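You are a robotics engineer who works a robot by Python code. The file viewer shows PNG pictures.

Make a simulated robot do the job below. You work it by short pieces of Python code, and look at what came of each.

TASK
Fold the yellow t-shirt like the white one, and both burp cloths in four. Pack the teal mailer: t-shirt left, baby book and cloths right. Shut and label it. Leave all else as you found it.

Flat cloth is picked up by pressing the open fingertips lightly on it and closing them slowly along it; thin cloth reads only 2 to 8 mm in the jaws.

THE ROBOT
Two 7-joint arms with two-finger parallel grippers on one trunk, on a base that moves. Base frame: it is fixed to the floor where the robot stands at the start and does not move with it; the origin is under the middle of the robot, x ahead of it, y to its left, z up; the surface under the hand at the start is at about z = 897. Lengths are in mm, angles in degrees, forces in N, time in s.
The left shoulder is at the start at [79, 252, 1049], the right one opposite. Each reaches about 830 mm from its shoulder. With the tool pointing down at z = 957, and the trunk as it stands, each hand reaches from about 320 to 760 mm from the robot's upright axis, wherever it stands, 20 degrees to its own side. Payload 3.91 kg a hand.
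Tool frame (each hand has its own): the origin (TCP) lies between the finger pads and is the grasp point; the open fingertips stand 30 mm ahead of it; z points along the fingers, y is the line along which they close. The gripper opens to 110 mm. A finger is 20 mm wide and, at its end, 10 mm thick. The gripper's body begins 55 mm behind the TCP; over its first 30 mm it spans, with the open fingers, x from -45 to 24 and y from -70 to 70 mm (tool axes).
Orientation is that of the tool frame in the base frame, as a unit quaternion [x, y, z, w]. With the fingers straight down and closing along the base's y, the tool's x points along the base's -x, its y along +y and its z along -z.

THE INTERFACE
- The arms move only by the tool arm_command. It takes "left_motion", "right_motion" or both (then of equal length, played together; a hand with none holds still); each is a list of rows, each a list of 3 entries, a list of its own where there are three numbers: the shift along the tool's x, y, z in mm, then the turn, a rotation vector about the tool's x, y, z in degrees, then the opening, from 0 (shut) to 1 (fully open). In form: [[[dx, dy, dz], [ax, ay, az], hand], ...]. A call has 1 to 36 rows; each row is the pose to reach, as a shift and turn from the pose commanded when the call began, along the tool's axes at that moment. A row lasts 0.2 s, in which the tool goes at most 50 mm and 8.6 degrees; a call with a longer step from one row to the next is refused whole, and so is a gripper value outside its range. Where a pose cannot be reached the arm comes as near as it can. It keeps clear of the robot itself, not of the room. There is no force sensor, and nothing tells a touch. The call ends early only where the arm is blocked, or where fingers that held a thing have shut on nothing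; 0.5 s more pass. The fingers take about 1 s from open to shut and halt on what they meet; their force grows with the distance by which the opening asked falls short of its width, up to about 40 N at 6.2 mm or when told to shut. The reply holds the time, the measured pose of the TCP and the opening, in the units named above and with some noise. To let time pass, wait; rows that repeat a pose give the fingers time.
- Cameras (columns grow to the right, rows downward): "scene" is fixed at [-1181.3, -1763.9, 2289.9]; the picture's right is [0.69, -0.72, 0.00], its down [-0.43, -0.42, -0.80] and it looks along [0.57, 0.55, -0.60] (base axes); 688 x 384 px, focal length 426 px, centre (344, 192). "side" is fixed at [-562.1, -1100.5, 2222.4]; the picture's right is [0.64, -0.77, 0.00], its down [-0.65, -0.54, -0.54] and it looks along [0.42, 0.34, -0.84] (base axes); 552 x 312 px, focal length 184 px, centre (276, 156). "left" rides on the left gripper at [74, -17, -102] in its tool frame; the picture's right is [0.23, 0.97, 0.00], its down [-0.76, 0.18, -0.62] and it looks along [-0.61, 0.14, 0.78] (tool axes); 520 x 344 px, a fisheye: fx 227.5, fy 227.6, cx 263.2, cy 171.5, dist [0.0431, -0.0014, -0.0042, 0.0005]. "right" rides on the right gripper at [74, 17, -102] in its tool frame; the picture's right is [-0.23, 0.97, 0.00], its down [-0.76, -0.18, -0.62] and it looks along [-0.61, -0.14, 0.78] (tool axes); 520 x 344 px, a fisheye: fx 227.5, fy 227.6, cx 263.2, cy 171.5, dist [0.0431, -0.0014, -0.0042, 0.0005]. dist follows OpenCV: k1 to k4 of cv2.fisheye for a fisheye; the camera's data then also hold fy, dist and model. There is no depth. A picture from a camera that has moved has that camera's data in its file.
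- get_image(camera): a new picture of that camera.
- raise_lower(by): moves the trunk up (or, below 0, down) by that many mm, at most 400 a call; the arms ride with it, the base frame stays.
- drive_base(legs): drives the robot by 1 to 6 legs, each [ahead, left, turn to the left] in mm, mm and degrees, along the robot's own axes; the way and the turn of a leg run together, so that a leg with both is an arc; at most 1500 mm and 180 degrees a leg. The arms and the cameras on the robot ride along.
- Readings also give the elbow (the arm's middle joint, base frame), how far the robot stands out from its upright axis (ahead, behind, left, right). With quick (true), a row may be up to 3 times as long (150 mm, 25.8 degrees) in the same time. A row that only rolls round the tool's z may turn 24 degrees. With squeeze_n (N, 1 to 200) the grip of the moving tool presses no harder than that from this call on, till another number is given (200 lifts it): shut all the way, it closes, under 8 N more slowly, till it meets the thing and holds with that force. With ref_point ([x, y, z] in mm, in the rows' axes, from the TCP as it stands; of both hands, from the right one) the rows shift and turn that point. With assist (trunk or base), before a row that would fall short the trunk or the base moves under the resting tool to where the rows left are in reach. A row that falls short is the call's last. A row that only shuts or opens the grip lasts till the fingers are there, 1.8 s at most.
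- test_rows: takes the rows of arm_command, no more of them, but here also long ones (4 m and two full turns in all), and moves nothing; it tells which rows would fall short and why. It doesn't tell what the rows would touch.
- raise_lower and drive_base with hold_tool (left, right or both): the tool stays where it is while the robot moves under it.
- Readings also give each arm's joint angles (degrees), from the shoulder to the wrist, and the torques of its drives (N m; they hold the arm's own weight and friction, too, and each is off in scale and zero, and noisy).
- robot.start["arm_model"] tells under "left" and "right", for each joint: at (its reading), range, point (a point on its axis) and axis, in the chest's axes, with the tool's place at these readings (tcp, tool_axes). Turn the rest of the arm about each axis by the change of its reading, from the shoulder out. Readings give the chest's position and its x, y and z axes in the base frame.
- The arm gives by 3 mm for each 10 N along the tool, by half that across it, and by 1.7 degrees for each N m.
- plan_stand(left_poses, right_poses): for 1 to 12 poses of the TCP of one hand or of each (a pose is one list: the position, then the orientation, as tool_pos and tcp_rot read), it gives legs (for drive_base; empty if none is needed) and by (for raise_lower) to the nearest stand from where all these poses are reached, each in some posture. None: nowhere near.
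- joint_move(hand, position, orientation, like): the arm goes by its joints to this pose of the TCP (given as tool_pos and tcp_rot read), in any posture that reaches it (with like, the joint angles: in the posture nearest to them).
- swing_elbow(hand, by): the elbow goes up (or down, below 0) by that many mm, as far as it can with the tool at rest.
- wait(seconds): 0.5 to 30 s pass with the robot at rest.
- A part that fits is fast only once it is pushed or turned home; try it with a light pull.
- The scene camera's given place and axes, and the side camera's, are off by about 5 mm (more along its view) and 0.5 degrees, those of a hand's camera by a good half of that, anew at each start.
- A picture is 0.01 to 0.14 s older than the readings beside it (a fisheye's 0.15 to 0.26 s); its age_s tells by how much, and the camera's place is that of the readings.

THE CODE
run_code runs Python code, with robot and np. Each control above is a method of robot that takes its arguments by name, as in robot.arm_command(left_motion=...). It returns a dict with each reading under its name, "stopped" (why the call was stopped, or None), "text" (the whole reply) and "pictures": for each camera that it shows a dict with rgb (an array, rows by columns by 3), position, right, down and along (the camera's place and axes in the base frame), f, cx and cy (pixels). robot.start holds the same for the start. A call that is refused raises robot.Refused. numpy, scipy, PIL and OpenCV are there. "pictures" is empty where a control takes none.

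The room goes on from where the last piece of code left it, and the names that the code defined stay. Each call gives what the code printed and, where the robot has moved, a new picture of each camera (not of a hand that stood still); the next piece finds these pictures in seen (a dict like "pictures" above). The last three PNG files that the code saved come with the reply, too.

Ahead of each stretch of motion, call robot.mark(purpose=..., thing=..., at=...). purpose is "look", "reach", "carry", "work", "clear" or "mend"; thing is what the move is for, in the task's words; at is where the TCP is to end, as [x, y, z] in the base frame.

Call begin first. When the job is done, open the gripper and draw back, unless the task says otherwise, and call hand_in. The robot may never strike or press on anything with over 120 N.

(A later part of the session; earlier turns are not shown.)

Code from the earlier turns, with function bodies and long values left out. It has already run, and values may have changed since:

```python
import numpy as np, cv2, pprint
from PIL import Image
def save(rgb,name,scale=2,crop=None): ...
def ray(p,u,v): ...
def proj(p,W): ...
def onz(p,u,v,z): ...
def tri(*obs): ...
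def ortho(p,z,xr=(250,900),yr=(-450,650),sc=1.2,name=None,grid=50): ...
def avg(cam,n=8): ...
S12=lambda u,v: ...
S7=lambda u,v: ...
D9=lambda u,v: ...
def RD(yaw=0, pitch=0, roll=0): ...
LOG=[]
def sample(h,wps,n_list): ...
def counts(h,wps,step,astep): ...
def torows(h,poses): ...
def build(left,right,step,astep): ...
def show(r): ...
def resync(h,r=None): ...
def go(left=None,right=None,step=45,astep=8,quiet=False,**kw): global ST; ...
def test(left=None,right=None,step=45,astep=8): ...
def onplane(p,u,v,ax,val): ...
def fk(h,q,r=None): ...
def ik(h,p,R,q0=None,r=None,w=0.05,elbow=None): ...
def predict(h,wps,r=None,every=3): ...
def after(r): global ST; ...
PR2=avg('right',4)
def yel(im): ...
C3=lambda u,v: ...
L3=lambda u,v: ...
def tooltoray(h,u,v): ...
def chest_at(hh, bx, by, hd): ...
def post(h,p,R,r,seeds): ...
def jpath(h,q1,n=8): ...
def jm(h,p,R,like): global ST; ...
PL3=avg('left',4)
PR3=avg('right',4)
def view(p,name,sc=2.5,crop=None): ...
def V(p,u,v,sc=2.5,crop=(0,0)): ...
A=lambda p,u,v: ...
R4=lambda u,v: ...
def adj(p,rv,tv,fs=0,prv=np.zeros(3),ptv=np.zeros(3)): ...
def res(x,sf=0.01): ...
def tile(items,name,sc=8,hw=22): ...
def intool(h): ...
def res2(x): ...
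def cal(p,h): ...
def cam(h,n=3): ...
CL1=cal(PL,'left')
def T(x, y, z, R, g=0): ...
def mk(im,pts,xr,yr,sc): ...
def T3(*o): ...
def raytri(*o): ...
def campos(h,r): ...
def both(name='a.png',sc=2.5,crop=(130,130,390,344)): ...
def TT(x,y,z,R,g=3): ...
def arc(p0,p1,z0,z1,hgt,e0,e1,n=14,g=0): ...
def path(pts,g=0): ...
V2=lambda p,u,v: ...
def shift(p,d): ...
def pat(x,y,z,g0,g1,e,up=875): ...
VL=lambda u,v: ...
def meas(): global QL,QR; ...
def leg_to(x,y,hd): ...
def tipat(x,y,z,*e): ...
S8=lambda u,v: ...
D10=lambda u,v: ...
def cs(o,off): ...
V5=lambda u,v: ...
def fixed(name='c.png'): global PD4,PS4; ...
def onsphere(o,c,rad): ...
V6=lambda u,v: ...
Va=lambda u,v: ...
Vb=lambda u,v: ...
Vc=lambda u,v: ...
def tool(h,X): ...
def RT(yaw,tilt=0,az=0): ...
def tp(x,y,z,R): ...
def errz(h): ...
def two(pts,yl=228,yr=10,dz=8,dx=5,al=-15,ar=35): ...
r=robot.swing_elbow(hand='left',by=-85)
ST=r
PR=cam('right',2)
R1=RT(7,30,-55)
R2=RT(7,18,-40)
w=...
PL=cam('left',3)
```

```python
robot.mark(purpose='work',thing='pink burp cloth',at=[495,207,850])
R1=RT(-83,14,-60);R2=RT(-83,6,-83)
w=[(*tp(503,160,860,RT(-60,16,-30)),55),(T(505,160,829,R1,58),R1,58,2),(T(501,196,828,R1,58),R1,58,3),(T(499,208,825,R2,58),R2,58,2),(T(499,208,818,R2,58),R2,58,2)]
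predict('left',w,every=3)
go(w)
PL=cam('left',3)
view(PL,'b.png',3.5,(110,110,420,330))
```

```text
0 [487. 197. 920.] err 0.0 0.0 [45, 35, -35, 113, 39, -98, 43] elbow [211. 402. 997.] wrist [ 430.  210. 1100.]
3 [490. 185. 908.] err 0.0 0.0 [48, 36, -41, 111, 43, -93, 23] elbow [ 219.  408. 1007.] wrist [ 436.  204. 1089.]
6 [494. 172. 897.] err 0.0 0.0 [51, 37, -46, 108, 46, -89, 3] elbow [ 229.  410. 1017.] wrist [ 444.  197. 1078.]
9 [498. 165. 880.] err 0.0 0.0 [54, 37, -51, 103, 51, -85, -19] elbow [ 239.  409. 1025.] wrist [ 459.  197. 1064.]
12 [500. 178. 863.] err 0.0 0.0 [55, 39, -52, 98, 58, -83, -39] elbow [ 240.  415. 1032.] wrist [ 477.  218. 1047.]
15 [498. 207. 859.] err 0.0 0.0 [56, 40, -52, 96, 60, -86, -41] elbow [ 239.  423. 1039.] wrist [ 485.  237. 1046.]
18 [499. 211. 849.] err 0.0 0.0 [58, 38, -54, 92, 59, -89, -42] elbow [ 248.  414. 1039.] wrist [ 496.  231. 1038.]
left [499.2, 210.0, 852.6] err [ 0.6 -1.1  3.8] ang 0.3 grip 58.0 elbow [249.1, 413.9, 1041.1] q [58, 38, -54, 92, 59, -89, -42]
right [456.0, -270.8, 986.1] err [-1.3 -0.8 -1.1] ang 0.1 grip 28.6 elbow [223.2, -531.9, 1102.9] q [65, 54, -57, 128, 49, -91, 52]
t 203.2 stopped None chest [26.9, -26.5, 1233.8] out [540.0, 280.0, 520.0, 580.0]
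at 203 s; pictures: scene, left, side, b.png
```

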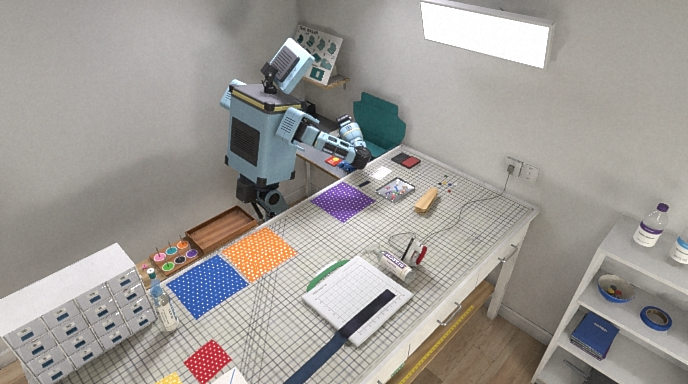

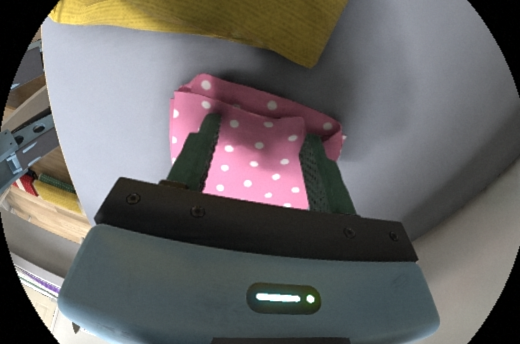

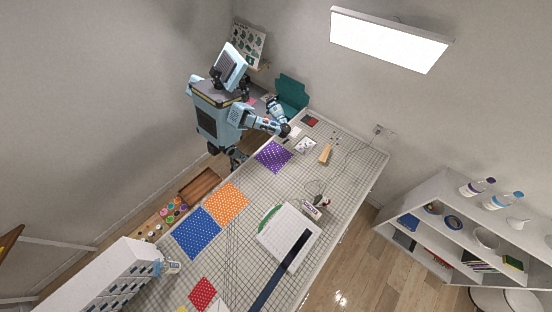

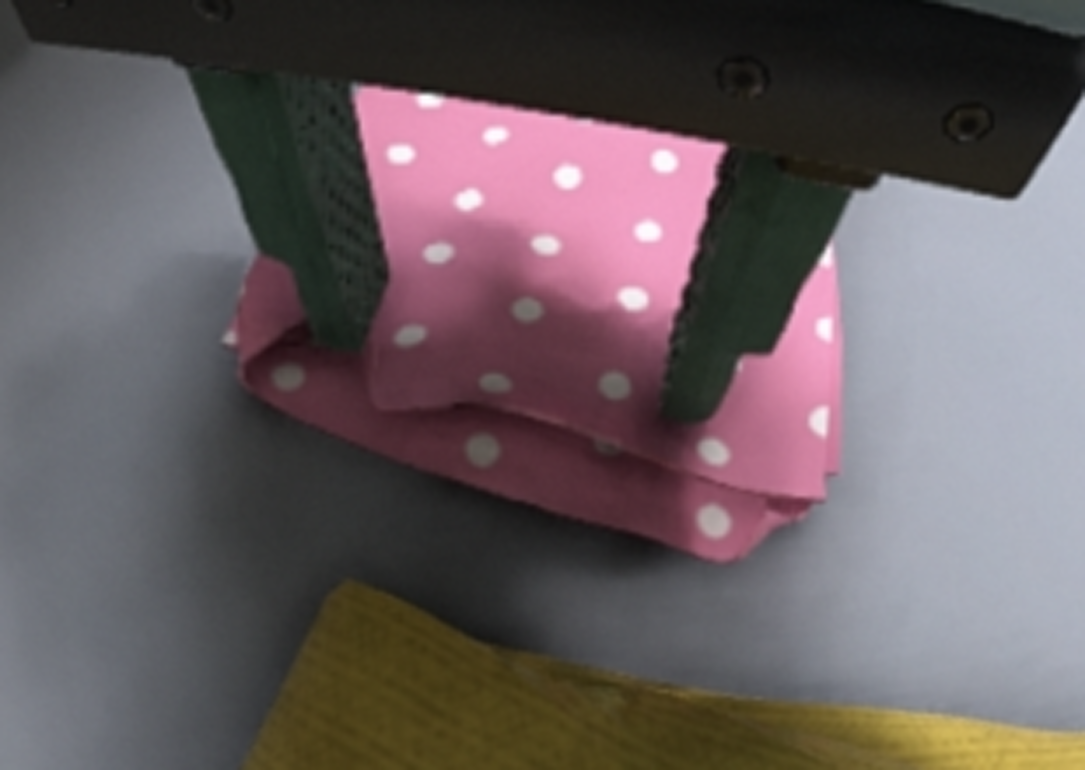

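```python
def iktry(h,p,R,q0=None,n=30,r=None):
    rng=np.random.default_rng(0);out=[]
    rg=np.array(robot.start['arm_model'][h]['range'])
    for i in range(n):
        q=np.array(ST[h+'_joint angles'],float)+(rng.normal(0,35,7) if i else 0); q=np.clip(q,rg[:,0]+2,rg[:,1]-2)
        for k in range(3): q,e,a,c=ik(h,p,R,q,r)
        if e<1 and a<.5 and (q>rg[:,0]).all() and (q<rg[:,1]).all(): out.append((c[3].round().tolist(),q.round().astype(int).tolist(),c[5].round().tolist()))
    out.sort(key=lambda o:o[0][2])
    for o in out[::max(1,len(out)//4)]: print('  elbow',o[0],'q',o[1],'wrist',o[2])
    if not out: print('  none')
for x,z,t in[(412,1045,52),(412,1045,40),(545,915,42),(440,830,32)]:
    print(x,z,t);iktry('left',*tp(x,65,z,RT(-90,t,-20)),n=12);iktry('right',*tp(x,-152,z+8,RT(90,t,20)),n=12)
for r in LOG[-14:]: print(r['t'],r['left_tool_pos'],r['left_elbow'],r['right_tool_pos'],r['right_elbow'])
```

```text
412 1045 52
  none
  none
412 1045 40
  none
  none
545 915 42
  elbow [221.0, 335.0, 966.0] q [44, 23, -43, 113, 18, -80, -39] wrist [407.0, 115.0, 1078.0]
  elbow [240.0, 361.0, 993.0] q [51, 28, -51, 113, 21, -77, -31] wrist [407.0, 115.0, 1078.0]
  elbow [274.0, 393.0, 1050.0] q [64, 35, -69, 113, 26, -71, -18] wrist [407.0, 115.0, 1078.0]
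  elbow [305.0, 404.0, 1116.0] q [81, 37, -89, 113, 30, -64, -4] wrist [407.0, 115.0, 1078.0]
  elbow [260.0, -472.0, 1059.0] q [64, 40, -66, 115, 29, -69, -20] wrist [407.0, -202.0, 1087.0]
  elbow [279.0, -483.0, 1102.0] q [75, 43, -80, 115, 31, -64, -11] wrist [407.0, -202.0, 1087.0]
  elbow [297.0, -484.0, 1148.0] q [88, 43, -95, 115, 32, -59, -2] wrist [407.0, -202.0, 1087.0]
  elbow [319.0, -471.0, 1210.0] q [103, 40, -115, 115, 32, -52, 12] wrist [407.0, -202.0, 1087.0]
440 830 32
  elbow [151.0, 342.0, 934.0] q [31, 24, -46, 120, 12, -84, -36] wrist [330.0, 105.0, 1017.0]
  elbow [183.0, 371.0, 961.0] q [39, 30, -56, 120, 16, -81, -27] wrist [330.0, 105.0, 1017.0]
  elbow [234.0, 398.0, 1012.0] q [54, 36, -74, 120, 21, -77, -12] wrist [330.0, 105.0, 1017.0]
  elbow [284.0, 404.0, 1077.0] q [73, 37, -95, 120, 24, -70, 3] wrist [330.0, 105.0, 1017.0]
  elbow [220.0, -480.0, 1026.0] q [53, 42, -72, 123, 23, -75, -14] wrist [330.0, -192.0, 1025.0]
  elbow [254.0, -487.0, 1071.0] q [67, 44, -88, 123, 25, -70, -3] wrist [330.0, -192.0, 1025.0]
  elbow [280.0, -485.0, 1108.0] q [79, 43, -101, 123, 26, -66, 5] wrist [330.0, -192.0, 1025.0]
  elbow [317.0, -465.0, 1168.0] q [95, 38, -120, 123, 26, -60, 20] wrist [330.0, -192.0, 1025.0]
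163.0 [516.3, 171.2, 849.9] [258.1, 367.3, 1008.9] [446.9, -47.8, 857.6] [308.8, -374.9, 1044.2]
166.8 [475.2, 234.1, 1096.2] [172.0, 356.9, 946.1] [487.1, -3.5, 1107.4] [355.0, -379.1, 1140.1]
173.6 [570.7, 232.3, 936.5] [179.1, 336.0, 940.9] [578.4, -2.3, 944.2] [340.1, -352.8, 1084.1]
175.5 [466.8, 217.6, 873.3] [64.1, 321.9, 908.9] [504.2, -11.4, 880.6] [316.0, -369.1, 1050.9]
176.9 [448.3, 213.6, 855.3] [74.0, 316.9, 908.0] [488.0, -10.3, 861.3] [325.0, -347.0, 1053.9]
179.7 [441.8, 206.7, 926.4] [130.9, 312.1, 916.0] [483.0, -9.3, 932.8] [348.0, -328.0, 1089.3]
184.9 [497.0, 3.6, 906.5] [327.0, 285.1, 1055.1] [457.3, -269.9, 986.4] [224.1, -532.0, 1103.0]
186.2 [515.5, 4.3, 849.6] [325.0, 257.0, 1045.1] [456.3, -270.0, 986.4] [224.1, -532.0, 1103.0]
190.8 [515.7, 3.5, 849.7] [324.1, 258.2, 1044.1] [456.7, -270.1, 986.5] [224.1, -532.0, 1103.0]
192.3 [508.9, 43.5, 903.9] [318.1, 320.0, 1056.2] [456.8, -270.3, 986.3] [224.0, -532.9, 1102.9]
193.5 [493.6, 140.8, 921.0] [237.0, 443.8, 1059.0] [456.7, -270.3, 986.3] [224.0, -532.9, 1102.0]
196.2 [486.3, 202.0, 861.1] [140.9, 409.1, 965.1] [456.7, -270.3, 986.2] [224.0, -533.0, 1103.1]
199.1 [485.3, 201.9, 922.9] [207.9, 399.9, 993.1] [456.8, -270.2, 985.9] [224.1, -532.1, 1102.0]
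203.2 [499.2, 210.0, 852.6] [249.1, 413.9, 1041.1] [456.0, -270.8, 986.1] [223.2, -531.9, 1102.9]
at 203 s; pictures: none, as the robot has not moved
```

```python
robot.mark(purpose='carry',thing='pink burp cloth',at=[655,250,851])
P0=cam('left',3)
w=[(T(501,208,820.5,R2,58),R2,58,1),(T(526,211,820.5,R2,58),R2,58,4)]
go(w);print(errz('left'))
PL=cam('left',3)
view(PL,'b.png',3.5,(110,110,420,330))
```

```text
left [525.1, 213.1, 852.9] err [-0.5 -1.   1.6] ang 0.3 grip 58.0 elbow [265.0, 401.0, 1044.0] q [61, 36, -54, 85, 60, -89, -45]
right [456.2, -270.5, 986.3] err [-1.1 -0.5 -0.9] ang 0.0 grip 28.6 elbow [223.8, -531.8, 1103.0] q [65, 54, -57, 128, 49, -91, 52]
t 204.6 stopped None chest [27.3, -26.1, 1233.6] out [570.0, 280.0, 510.0, 580.0]
1.5713227379090995
at 205 s; pictures: scene, left, side, b.png
```

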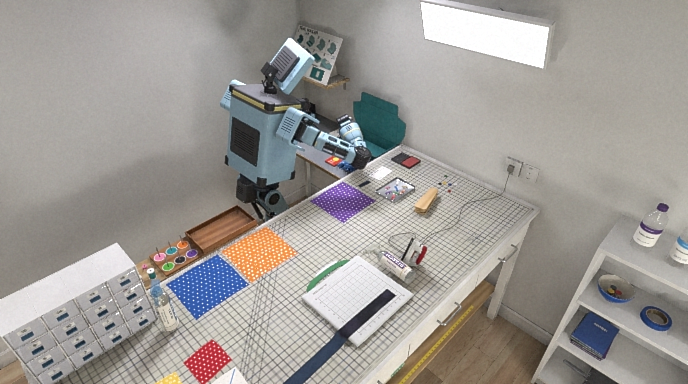

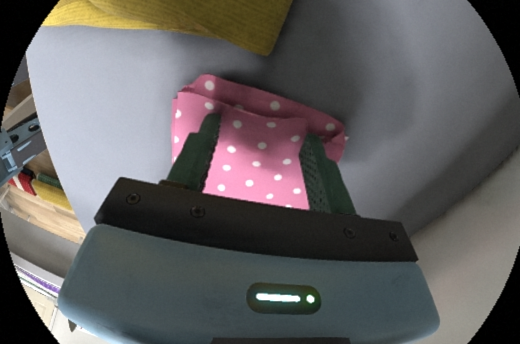

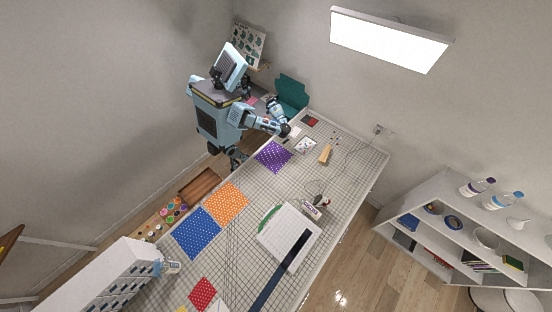

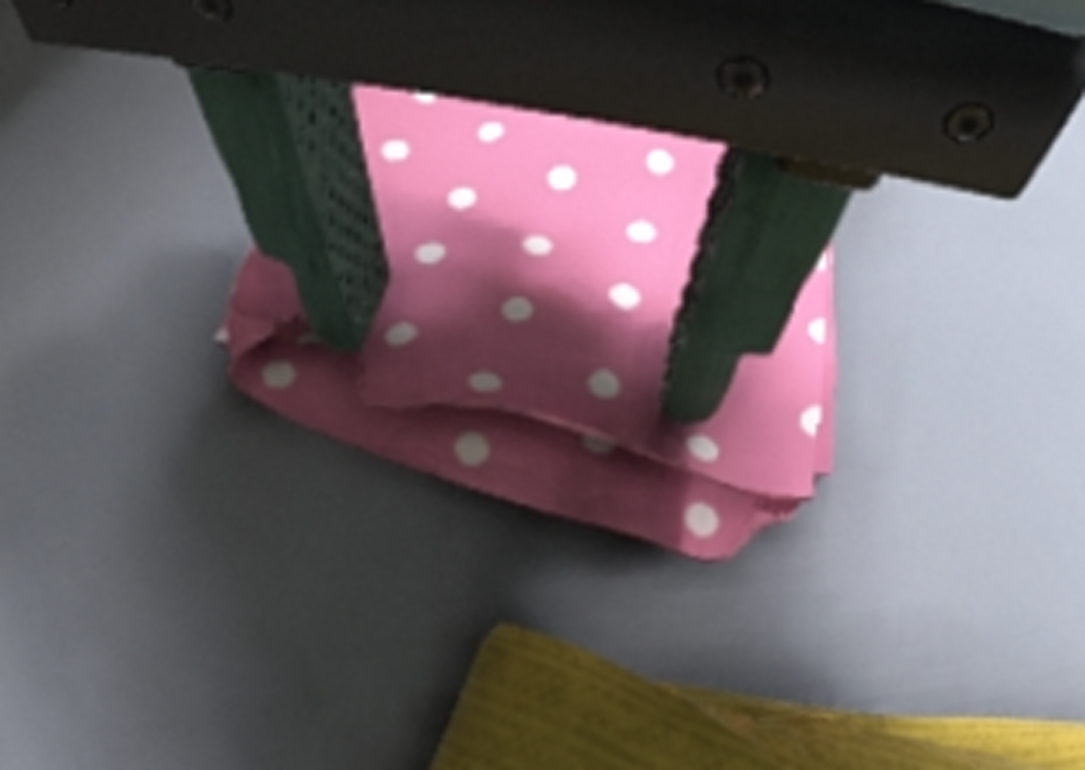

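```python
w=[(T(580,232,820.5,R2,58),R2,58),(T(620,255,820.5,R2,58),R2,58),(T(665,265,820.5,R2,58),R2,58)]
predict('left',w,every=1);test(w)
```

```text
0 [553. 225. 851.] err 0.0 0.0 [64, 33, -54, 77, 60, -87, -51] elbow [ 278.  389. 1050.] wrist [ 550.  244. 1040.]
1 [580. 235. 851.] err 0.0 0.0 [67, 31, -54, 68, 60, -86, -56] elbow [ 293.  374. 1059.] wrist [ 577.  255. 1040.]
2 [600. 247. 851.] err 0.0 0.0 [69, 28, -54, 60, 61, -85, -61] elbow [ 305.  362. 1067.] wrist [ 597.  266. 1040.]
3 [620. 258. 851.] err 0.0 0.0 [72, 25, -54, 51, 61, -84, -66] elbow [ 319.  347. 1077.] wrist [ 617.  278. 1040.]
4 [642. 263. 851.] err 0.0 0.0 [77, 20, -54, 38, 61, -82, -72] elbow [ 338.  318. 1093.] wrist [ 640.  283. 1040.]
5 [665. 268. 851.] err 2.5 0.5 [84, 10, -54, 12, 61, -75, -85] elbow [ 364.  260. 1130.] wrist [ 658.  287. 1041.]
6 rows: left hand would fall short: row 6 (row 6: the arm is stretched; short by 3.0 mm and 0.0 degrees; the last pose is in reach with the trunk moved by -100.0 mm; with assist the robot looks for a place from which the rows are in reach)
at 205 s; pictures: scene, side
```

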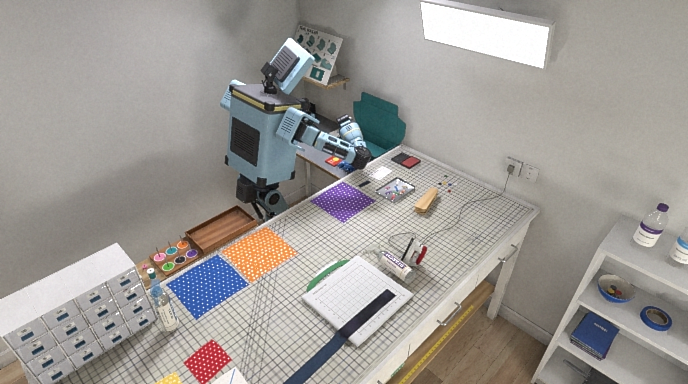

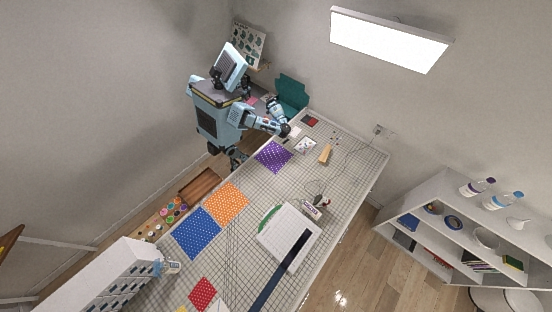

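```python
w=[(T(575,232,820.5,R2,58),R2,58),(T(610,258,820.5,R2,58),R2,58),(T(640,275,820.5,R2,58),R2,58)]
go(w,step=16,quiet=True);print(errz('left'))
robot.mark(purpose='clear',thing='pink burp cloth',at=[560,230,920])
w=[(T(638,275,845,R2,58),R2,58,2),(*tp(590,235,895,RT(-60,20,-25)),40)]
go(w)
PL=cam('left',3);PB1=cam('right',4)
view(PL,'b.png',2)
view(PB1,'c.png',5,(180,210,390,344))
a=ortho(PL,823,(500,760),(80,360),3,'a.png',50)
```

```text
2.271322737909145
left [580.3, 239.0, 922.7] err [-0.4 -0.3 -0.5] ang 0.3 grip 40.0 elbow [259.0, 422.1, 1059.9] q [62, 40, -47, 91, 54, -81, -24]
right [456.5, -270.4, 986.3] err [-0.8 -0.4 -0.9] ang 0.1 grip 28.6 elbow [224.1, -533.1, 1103.0] q [65, 54, -57, 128, 49, -91, 52]
t 208.7 stopped None chest [27.9, -26.0, 1233.3] out [600.0, 280.0, 530.0, 580.0]
at 209 s; pictures: scene, left, side, b.png, c.png, a.png
```

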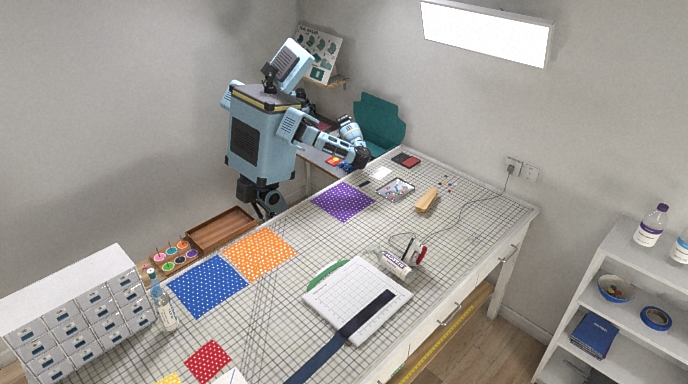

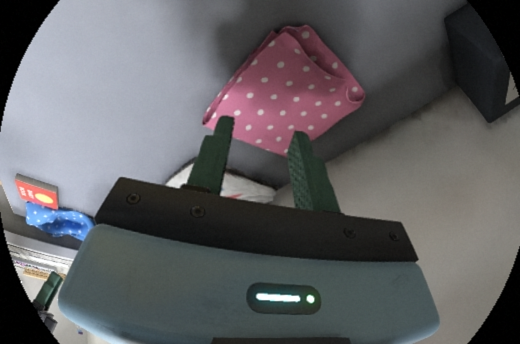

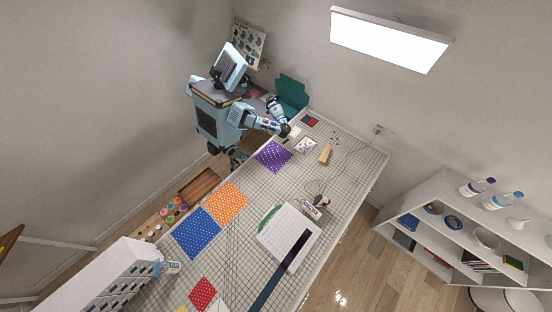

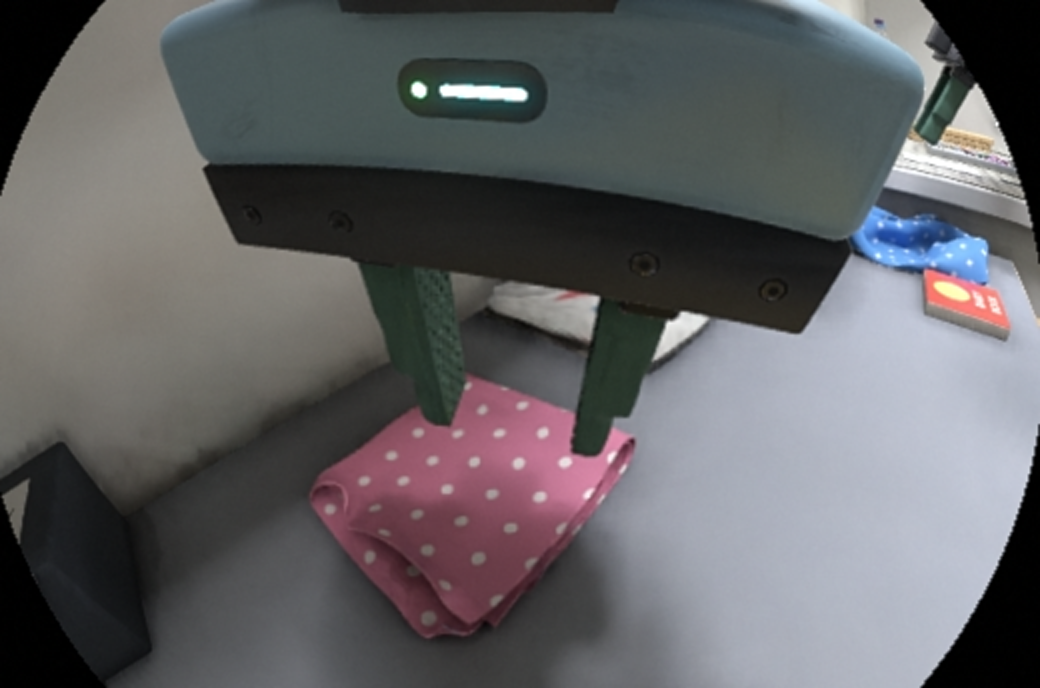

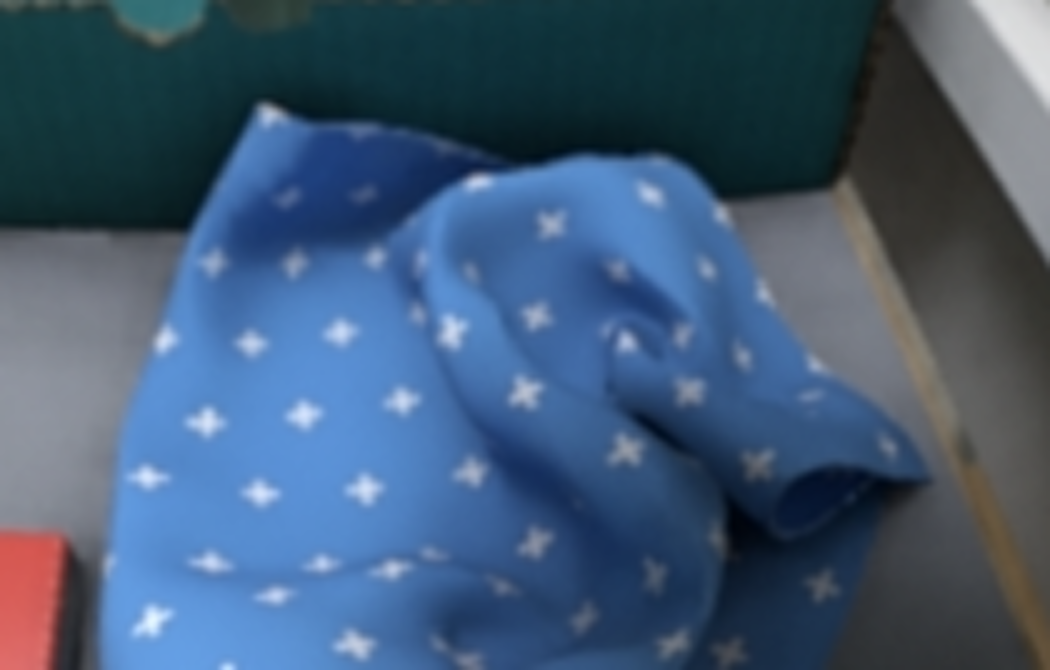

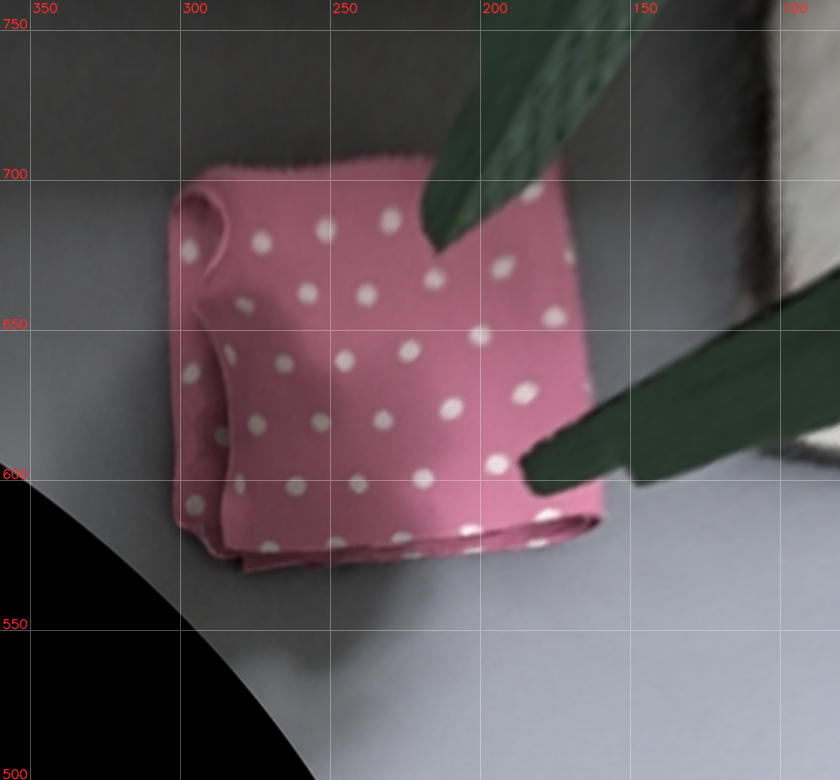

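```python
c=[]
for k,v in list(globals().items()):
    if isinstance(v,dict) and 'rgb' in v and 'position' in v and v['rgb'].shape[1]==520:
        uv=proj(v,np.array([460,-290,840.]));d=np.linalg.norm(np.array(v['position'])-[460,-290,840])
        if 0<uv[0]<520 and 0<uv[1]<344: c.append((round(d),k,np.round(v['position']),uv.round()))
for x in sorted(c,key=lambda x:x[0]): print(x)
ortho(PB1,835,(400,620),(-420,-150),3.5,'a.png',50)
```

```text
(235, 'PR', array([ 343., -262., 1042.]), array([237.,  39.]))
(235, 'PB1', array([ 343., -262., 1042.]), array([237.,  40.]))
(311, 'PR3', array([ 363., -183., 1116.]), array([187.,  14.]))
(423, 'PR2', array([ 364., -383., 1241.]), array([327.,  60.]))
(445, 'PL3', array([ 343.,  101., 1016.]), array([113., 133.]))
(449, 'CL1', array([ 418.,   31., 1151.]), array([58., 33.]))
(577, 'PL2', array([ 420.,   31., 1318.]), array([110.,  19.]))
(578, 'CL2', array([ 419.,   31., 1319.]), array([112.,  21.]))
(593, 'P0', array([471., 292., 948.]), array([175., 300.]))
(619, 'PL', array([500., 308., 996.]), array([ 64., 228.]))
(632, 'QL', array([494., 323., 989.]), array([149., 286.]))
at 209 s; pictures: a.png
```

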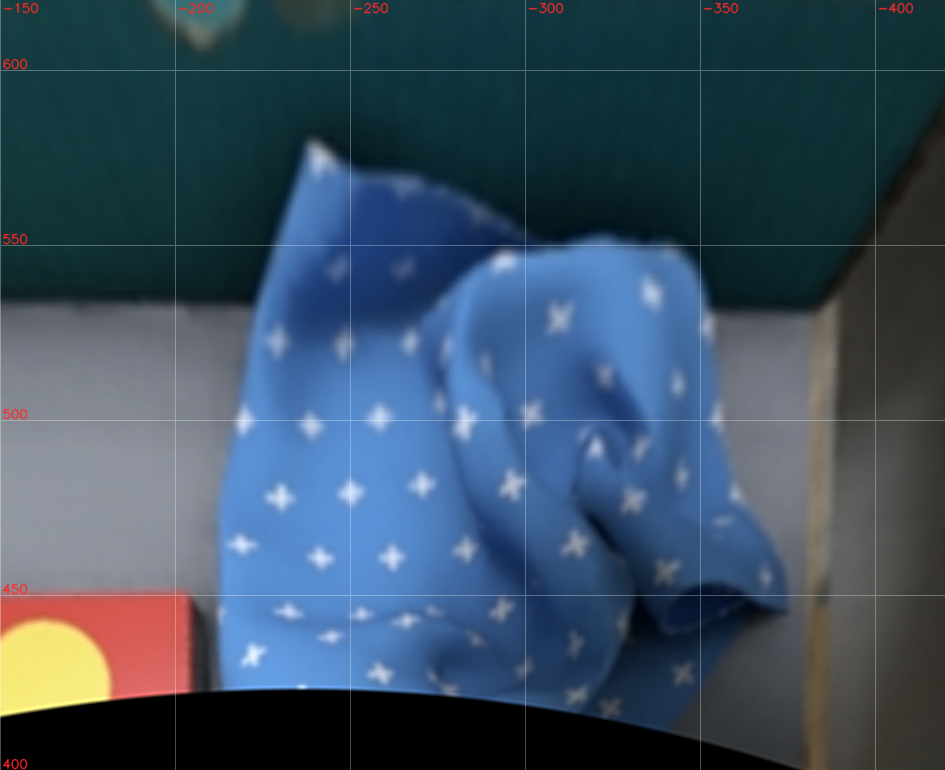

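```python
def around(p,X,half=70,sc=6):
    uv=proj(p,np.array(X,float)); u0=int(np.clip(519-uv[0]-half,0,520-2*half)); v0=int(np.clip(343-uv[1]-half,0,344-2*half))
    im=cv2.resize(np.ascontiguousarray(p['rgb'][::-1,::-1][v0:v0+2*half,u0:u0+2*half]),None,fx=sc,fy=sc,interpolation=cv2.INTER_CUBIC)
    return im,(u0,v0)
A,ca=around(PR2,[460,-290,840],55,7);B,cb=around(PL3,[460,-290,840],55,7);C,cc=around(PR3,[460,-290,840],77,5);D,cd=around(CL1,[460,-290,840],55,7)
Image.fromarray(np.hstack([A,B])).save('a.png');Image.fromarray(np.hstack([C,D])).save('b.png');print(ca,cb,cc,cd)
fixed('c.png')
```

```text
(136, 227) (350, 155) (254, 190) (405, 234)
at 209 s; pictures: a.png, b.png, c.png
```

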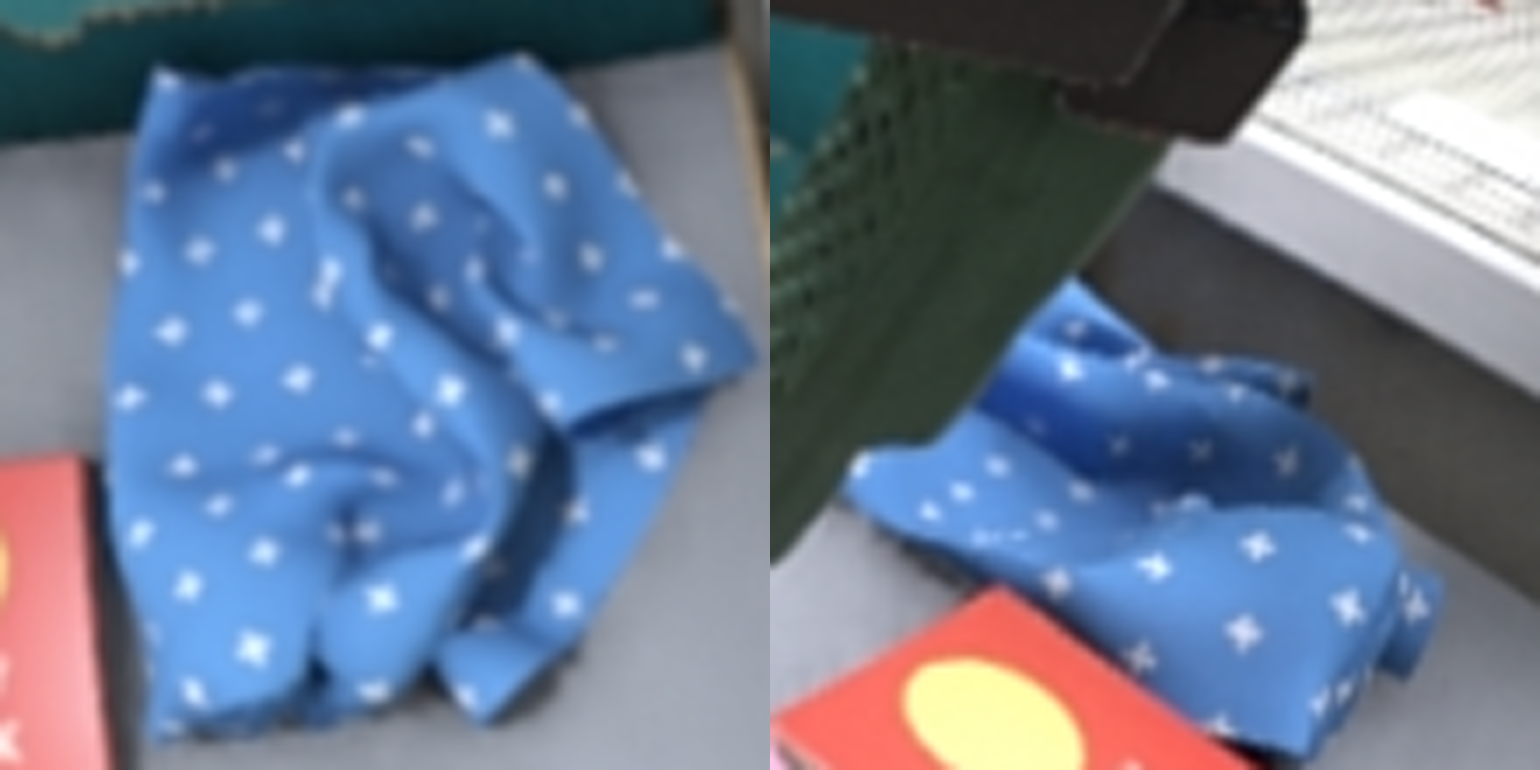

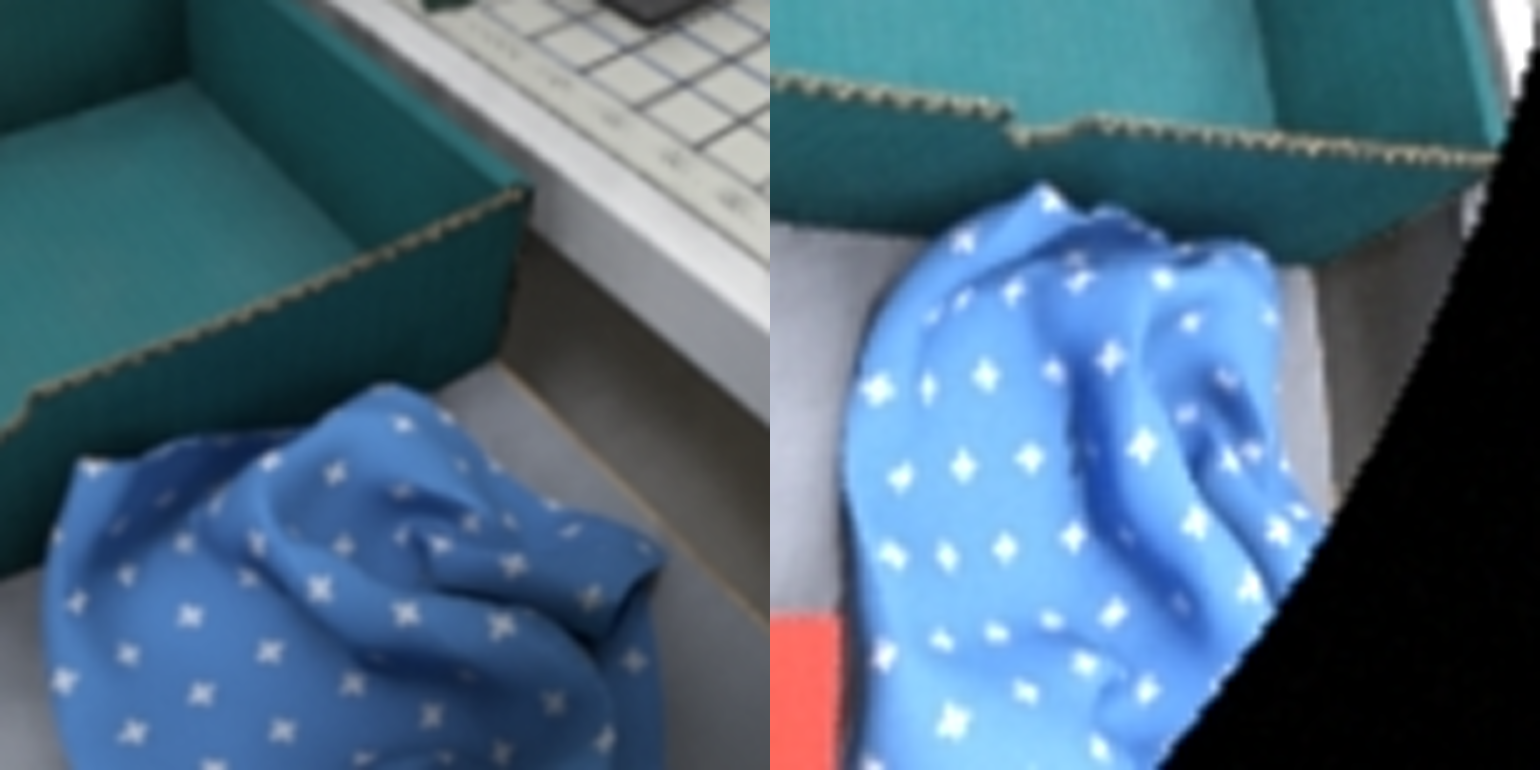

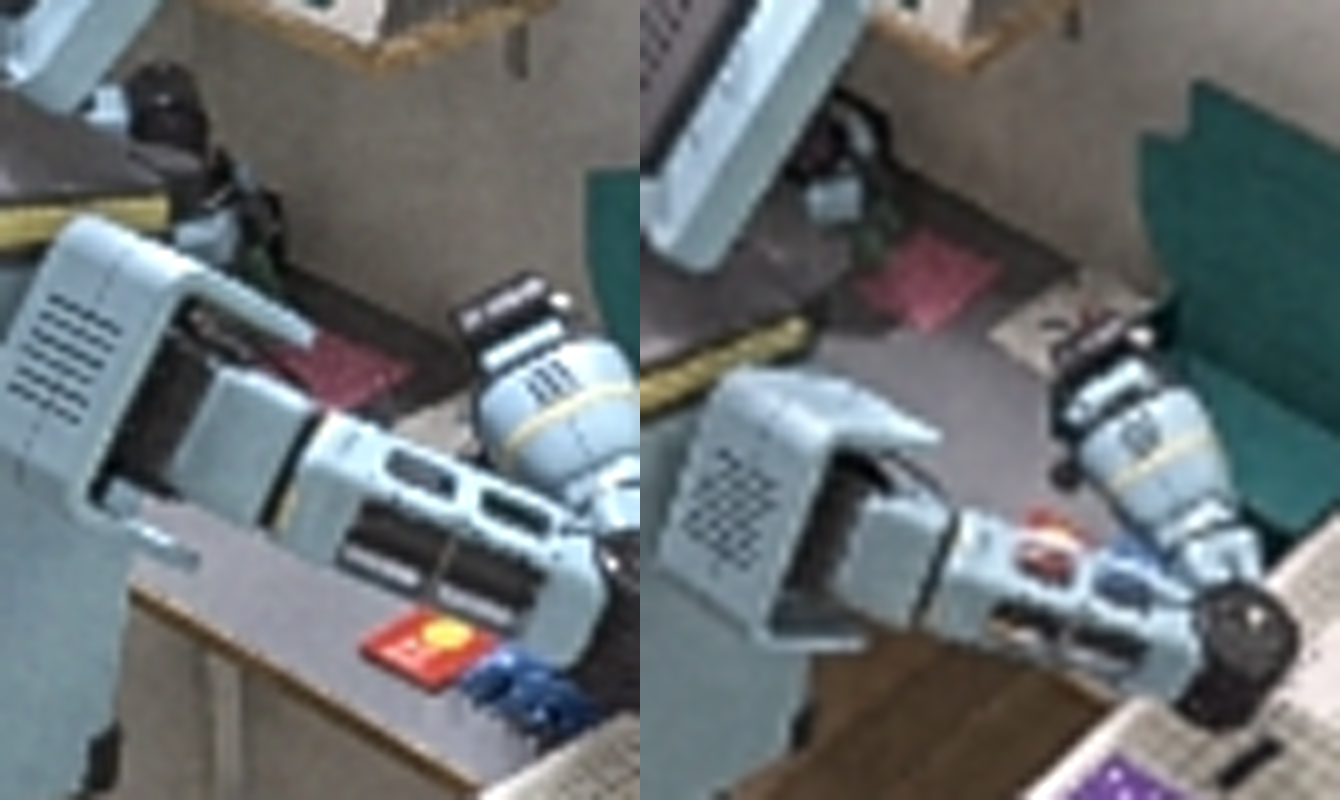

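```python
def b1(u,v): return V(PB1,u,v,5,(180,210))
def r2(u,v): return V(PR2,u,v,7,ca)
def l3(u,v): return V(PL3,u-770,v,7,cb)
def r3(u,v): return V(PR3,u,v,5,cc)
def c1(u,v): return V(CL1,u-770,v,7,cd)
print('C1',tri(b1(260,102),r2(158,66),r3(80,458)),tri(b1(260,102),r2(158,66),r3(80,458),c1(1043,182)))
print('C2',tri(b1(930,482),r2(757,368),r3(668,555)))
print('x near C2',tri(b1(888,447),r2(692,357),r3(592,595)))
print('x2',tri(b1(812,398),r2(645,298),r3(570,528)))
print('x3',tri(b1(758,463),r2(600,343),r3(513,565)))
print('curl',tri(b1(780,538),r2(572,435),r3(610,635)))
print('top',tri(b1(665,155),r2(525,55),r3(400,385)))
print('x under C1',tri(b1(213,262),r2(153,190),r3(77,602)))
print('x left edge',tri(b1(165,340),r2(127,262),r3(63,680)))
print('x dark',tri(b1(287,198),r2(202,133),r3(120,526)),tri(b1(363,194),r2(268,106),r3(165,497)))
print('x',tri(b1(294,262),r2(226,169),r3(128,575)))
print('box base R',tri(b1(838,180),r2(728,45),r3(497,362)))
print('C3',onz(*r2(485,722),828),'nearleft',onz(*r2(155,742),828))
print('book',onz(*r2(82,456),840),onz(*b1(66,535),840),tri(r2(82,456),b1(66,535)))
```

```text
C1 (array([ 544.1, -244.2,  871.5]), [4.4, 2.2, 3.7]) (array([ 544.9, -242.6,  866. ]), [0.7, 3.9, 7.3, 8.6])
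C2 (array([ 451.7, -381.1,  829.1]), [4.3, 1.0, 3.9])
x near C2 (array([ 459.3, -366.2,  826.1]), [6.2, 1.2, 5.2])
x2 (array([ 472.3, -357.6,  839.7]), [4.5, 1.6, 3.8])
x3 (array([ 469.1, -343.8,  828.7]), [7.5, 2.2, 9.4])
curl (array([ 436.6, -335.7,  852.9]), [5.3, 3.3, 3.4])
top (array([ 535.4, -339.4,  855.4]), [5.2, 4.3, 4.5])
x under C1 (array([ 521.2, -231.2,  842.8]), [4.2, 2.6, 3.2])
x left edge (array([ 504.8, -220.1,  835.1]), [4.1, 2.4, 3.1])
x dark (array([ 531.9, -249.1,  852.4]), [4.4, 2.2, 3.6]) (array([ 539.6, -266.3,  845.2]), [4.6, 2.8, 3.6])
x (array([ 528.4, -249.2,  833.4]), [4.0, 2.3, 3.1])
box base R (array([ 542.3, -391.7,  828.6]), [2.4, 1.4, 2.0])
C3 [ 376.43278776 -298.25675834  828.        ] nearleft [ 379.72203037 -213.74586131  828.        ]
book [ 453.50918337 -205.03885565  840.        ] [ 448.07341617 -205.5058      840.        ] (array([ 455.7, -200.7,  827.1]), [1.4, 1.4])
at 209 s; pictures: none, as the robot has not moved
```

```python
wr=[(*tp(420,-290,930,RD(30,22)),30),(*tp(388,-306,885,RD(47,18)),30)]
wl=[(*tp(540,170,930,RD(-50,35)),40),(*tp(490,110,950,RD(-45,50)),40)]
predict('right',wr,every=1);predict('left',wl,every=2);test(wl,wr)
for u,v in[(655,283),(800,480),(945,680)]: print(onz(*V(PB1,u,v,2),901).round())
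```

```text
0 [ 442. -279.  977.] err 0.0 0.0 [63, 59, -57, 129, 52, -85, 46] elbow [ 202. -550. 1111.] wrist [ 366. -291. 1151.]
1 [ 426. -287.  968.] err 0.0 0.0 [61, 64, -57, 131, 56, -79, 38] elbow [ 181. -565. 1121.] wrist [ 357. -312. 1143.]
2 [ 410. -296.  958.] err 0.0 0.0 [58, 68, -57, 131, 60, -73, 29] elbow [ 162. -577. 1132.] wrist [ 349. -331. 1134.]
3 [ 401. -301.  943.] err 0.0 0.0 [57, 70, -58, 130, 62, -70, 22] elbow [ 153. -581. 1135.] wrist [ 346. -340. 1121.]
4 [ 391. -307.  928.] err 0.0 0.0 [56, 71, -60, 130, 63, -68, 15] elbow [ 147. -584. 1137.] wrist [ 344. -348. 1108.]
5 [ 382. -313.  914.] err 0.0 0.0 [55, 72, -61, 129, 64, -66, 8] elbow [ 141. -586. 1139.] wrist [ 342. -356. 1094.]
0 [563. 221. 934.] err 0.0 0.0 [59, 41, -44, 96, 58, -79, -20] elbow [ 245.  430. 1053.] wrist [ 501.  268. 1107.]
2 [529. 183. 955.] err 0.0 0.0 [51, 43, -37, 107, 62, -73, -10] elbow [ 215.  441. 1036.] wrist [ 459.  267. 1110.]
4 [474. 126. 969.] err 0.0 0.0 [36, 42, -33, 125, 47, -61, 5] elbow [164. 438. 998.] wrist [ 371.  229. 1091.]
6 rows: every row is in reach
[ 741. -420.  901.]
[ 469. -401.  901.]
[ 358. -407.  901.]
at 209 s; pictures: scene, side
```

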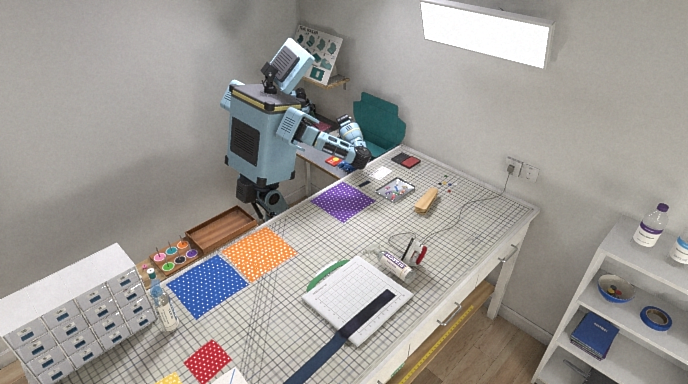

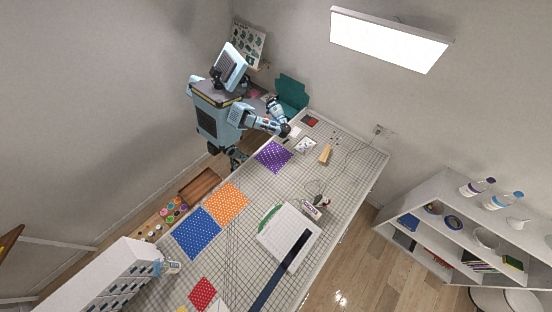

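```python
robot.mark(purpose='reach',thing='blue burp cloth',at=[385,-305,853])
wr=[(*tp(420,-290,930,RD(30,18)),30),(*tp(388,-306,885,RD(47,8)),30)]
go(None,wr)
PB2=cam('right',4);view(PB2,'b.png',4,(130,150,390,344))
ortho(PB2,830,(330,480),(-390,-190),4.5,'a.png',25)
```

```text
left [580.7, 238.8, 922.3] err [-0.  -0.5 -0.9] ang 0.3 grip 40.0 elbow [259.0, 422.1, 1059.9] q [62, 40, -47, 90, 54, -81, -24]
right [384.5, -308.9, 913.7] err [-0.7  0.2 -1. ] ang 0.1 grip 28.6 elbow [173.1, -568.1, 1118.8] q [59, 65, -62, 126, 66, -81, 9]
t 210.4 stopped None chest [28.0, -26.0, 1233.3] out [600.0, 280.0, 530.0, 620.0]
at 210 s; pictures: scene, right, side, b.png, a.png
```

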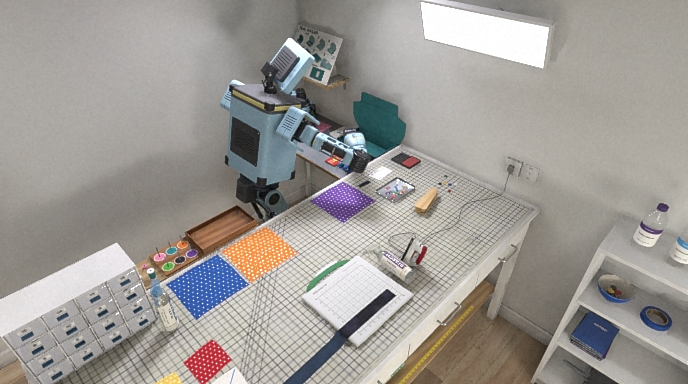

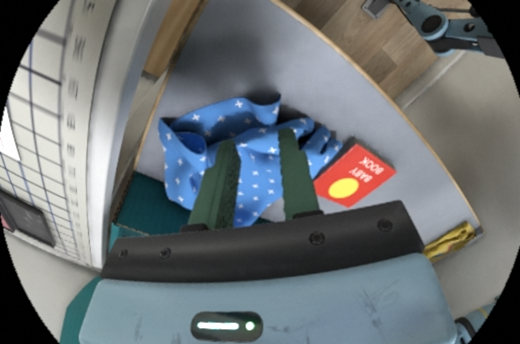

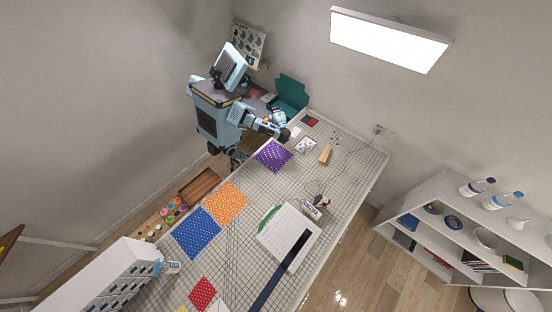

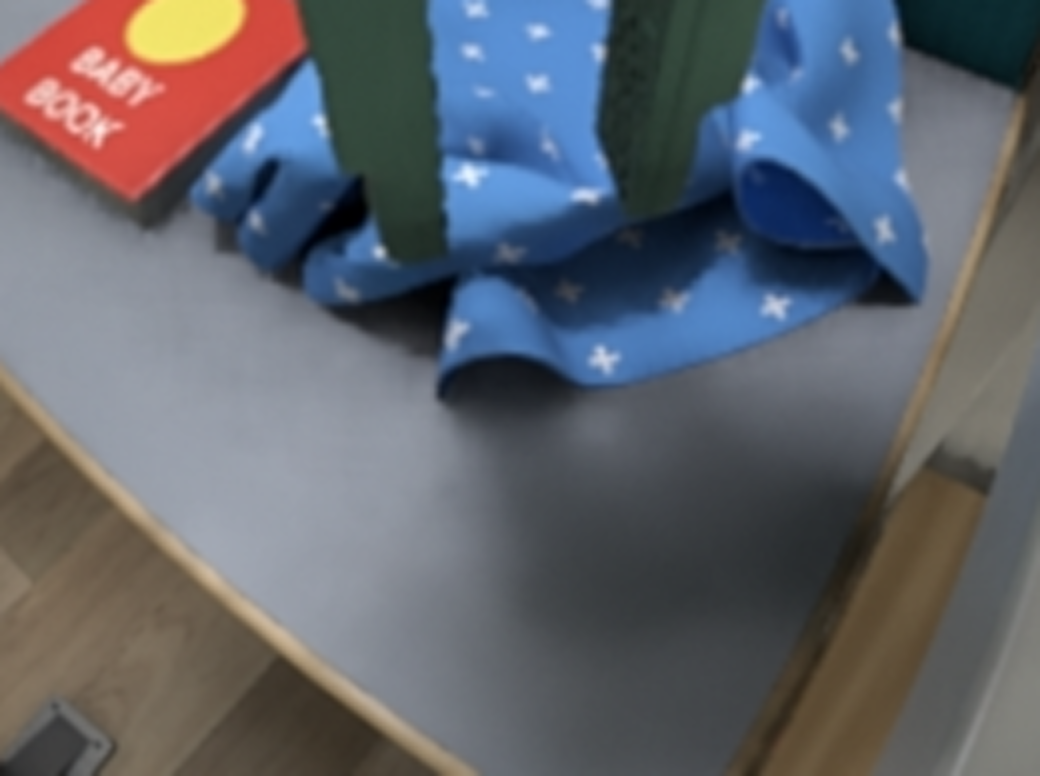

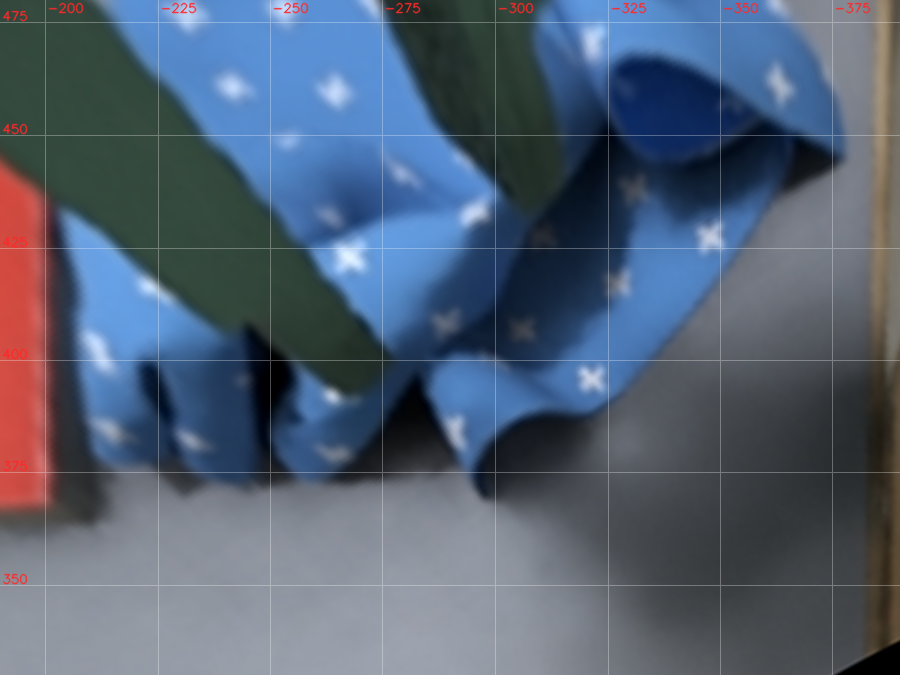

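```python
Rb=RD(47,5)
go(None,[(T(385,-305,845,Rb,38),Rb,38,2),(T(385,-305,824,Rb,38),Rb,38,3)])
print(errz('right'))
PB3=cam('right',3);view(PB3,'b.png',5,(160,140,360,290))
```

```text
left [580.1, 239.2, 922.1] err [-0.6 -0.1 -1.1] ang 0.3 grip 40.0 elbow [259.0, 422.1, 1059.9] q [62, 40, -47, 90, 54, -81, -24]
right [382.7, -307.5, 856.1] err [-0.5 -0.6  1.4] ang 0.3 grip 37.5 elbow [177.2, -555.0, 1092.9] q [54, 61, -65, 120, 59, -79, 8]
t 211.9 stopped None chest [27.4, -25.6, 1233.7] out [600.0, 280.0, 530.0, 600.0]
1.3861795011449658
at 212 s; pictures: scene, right, side, b.png
```

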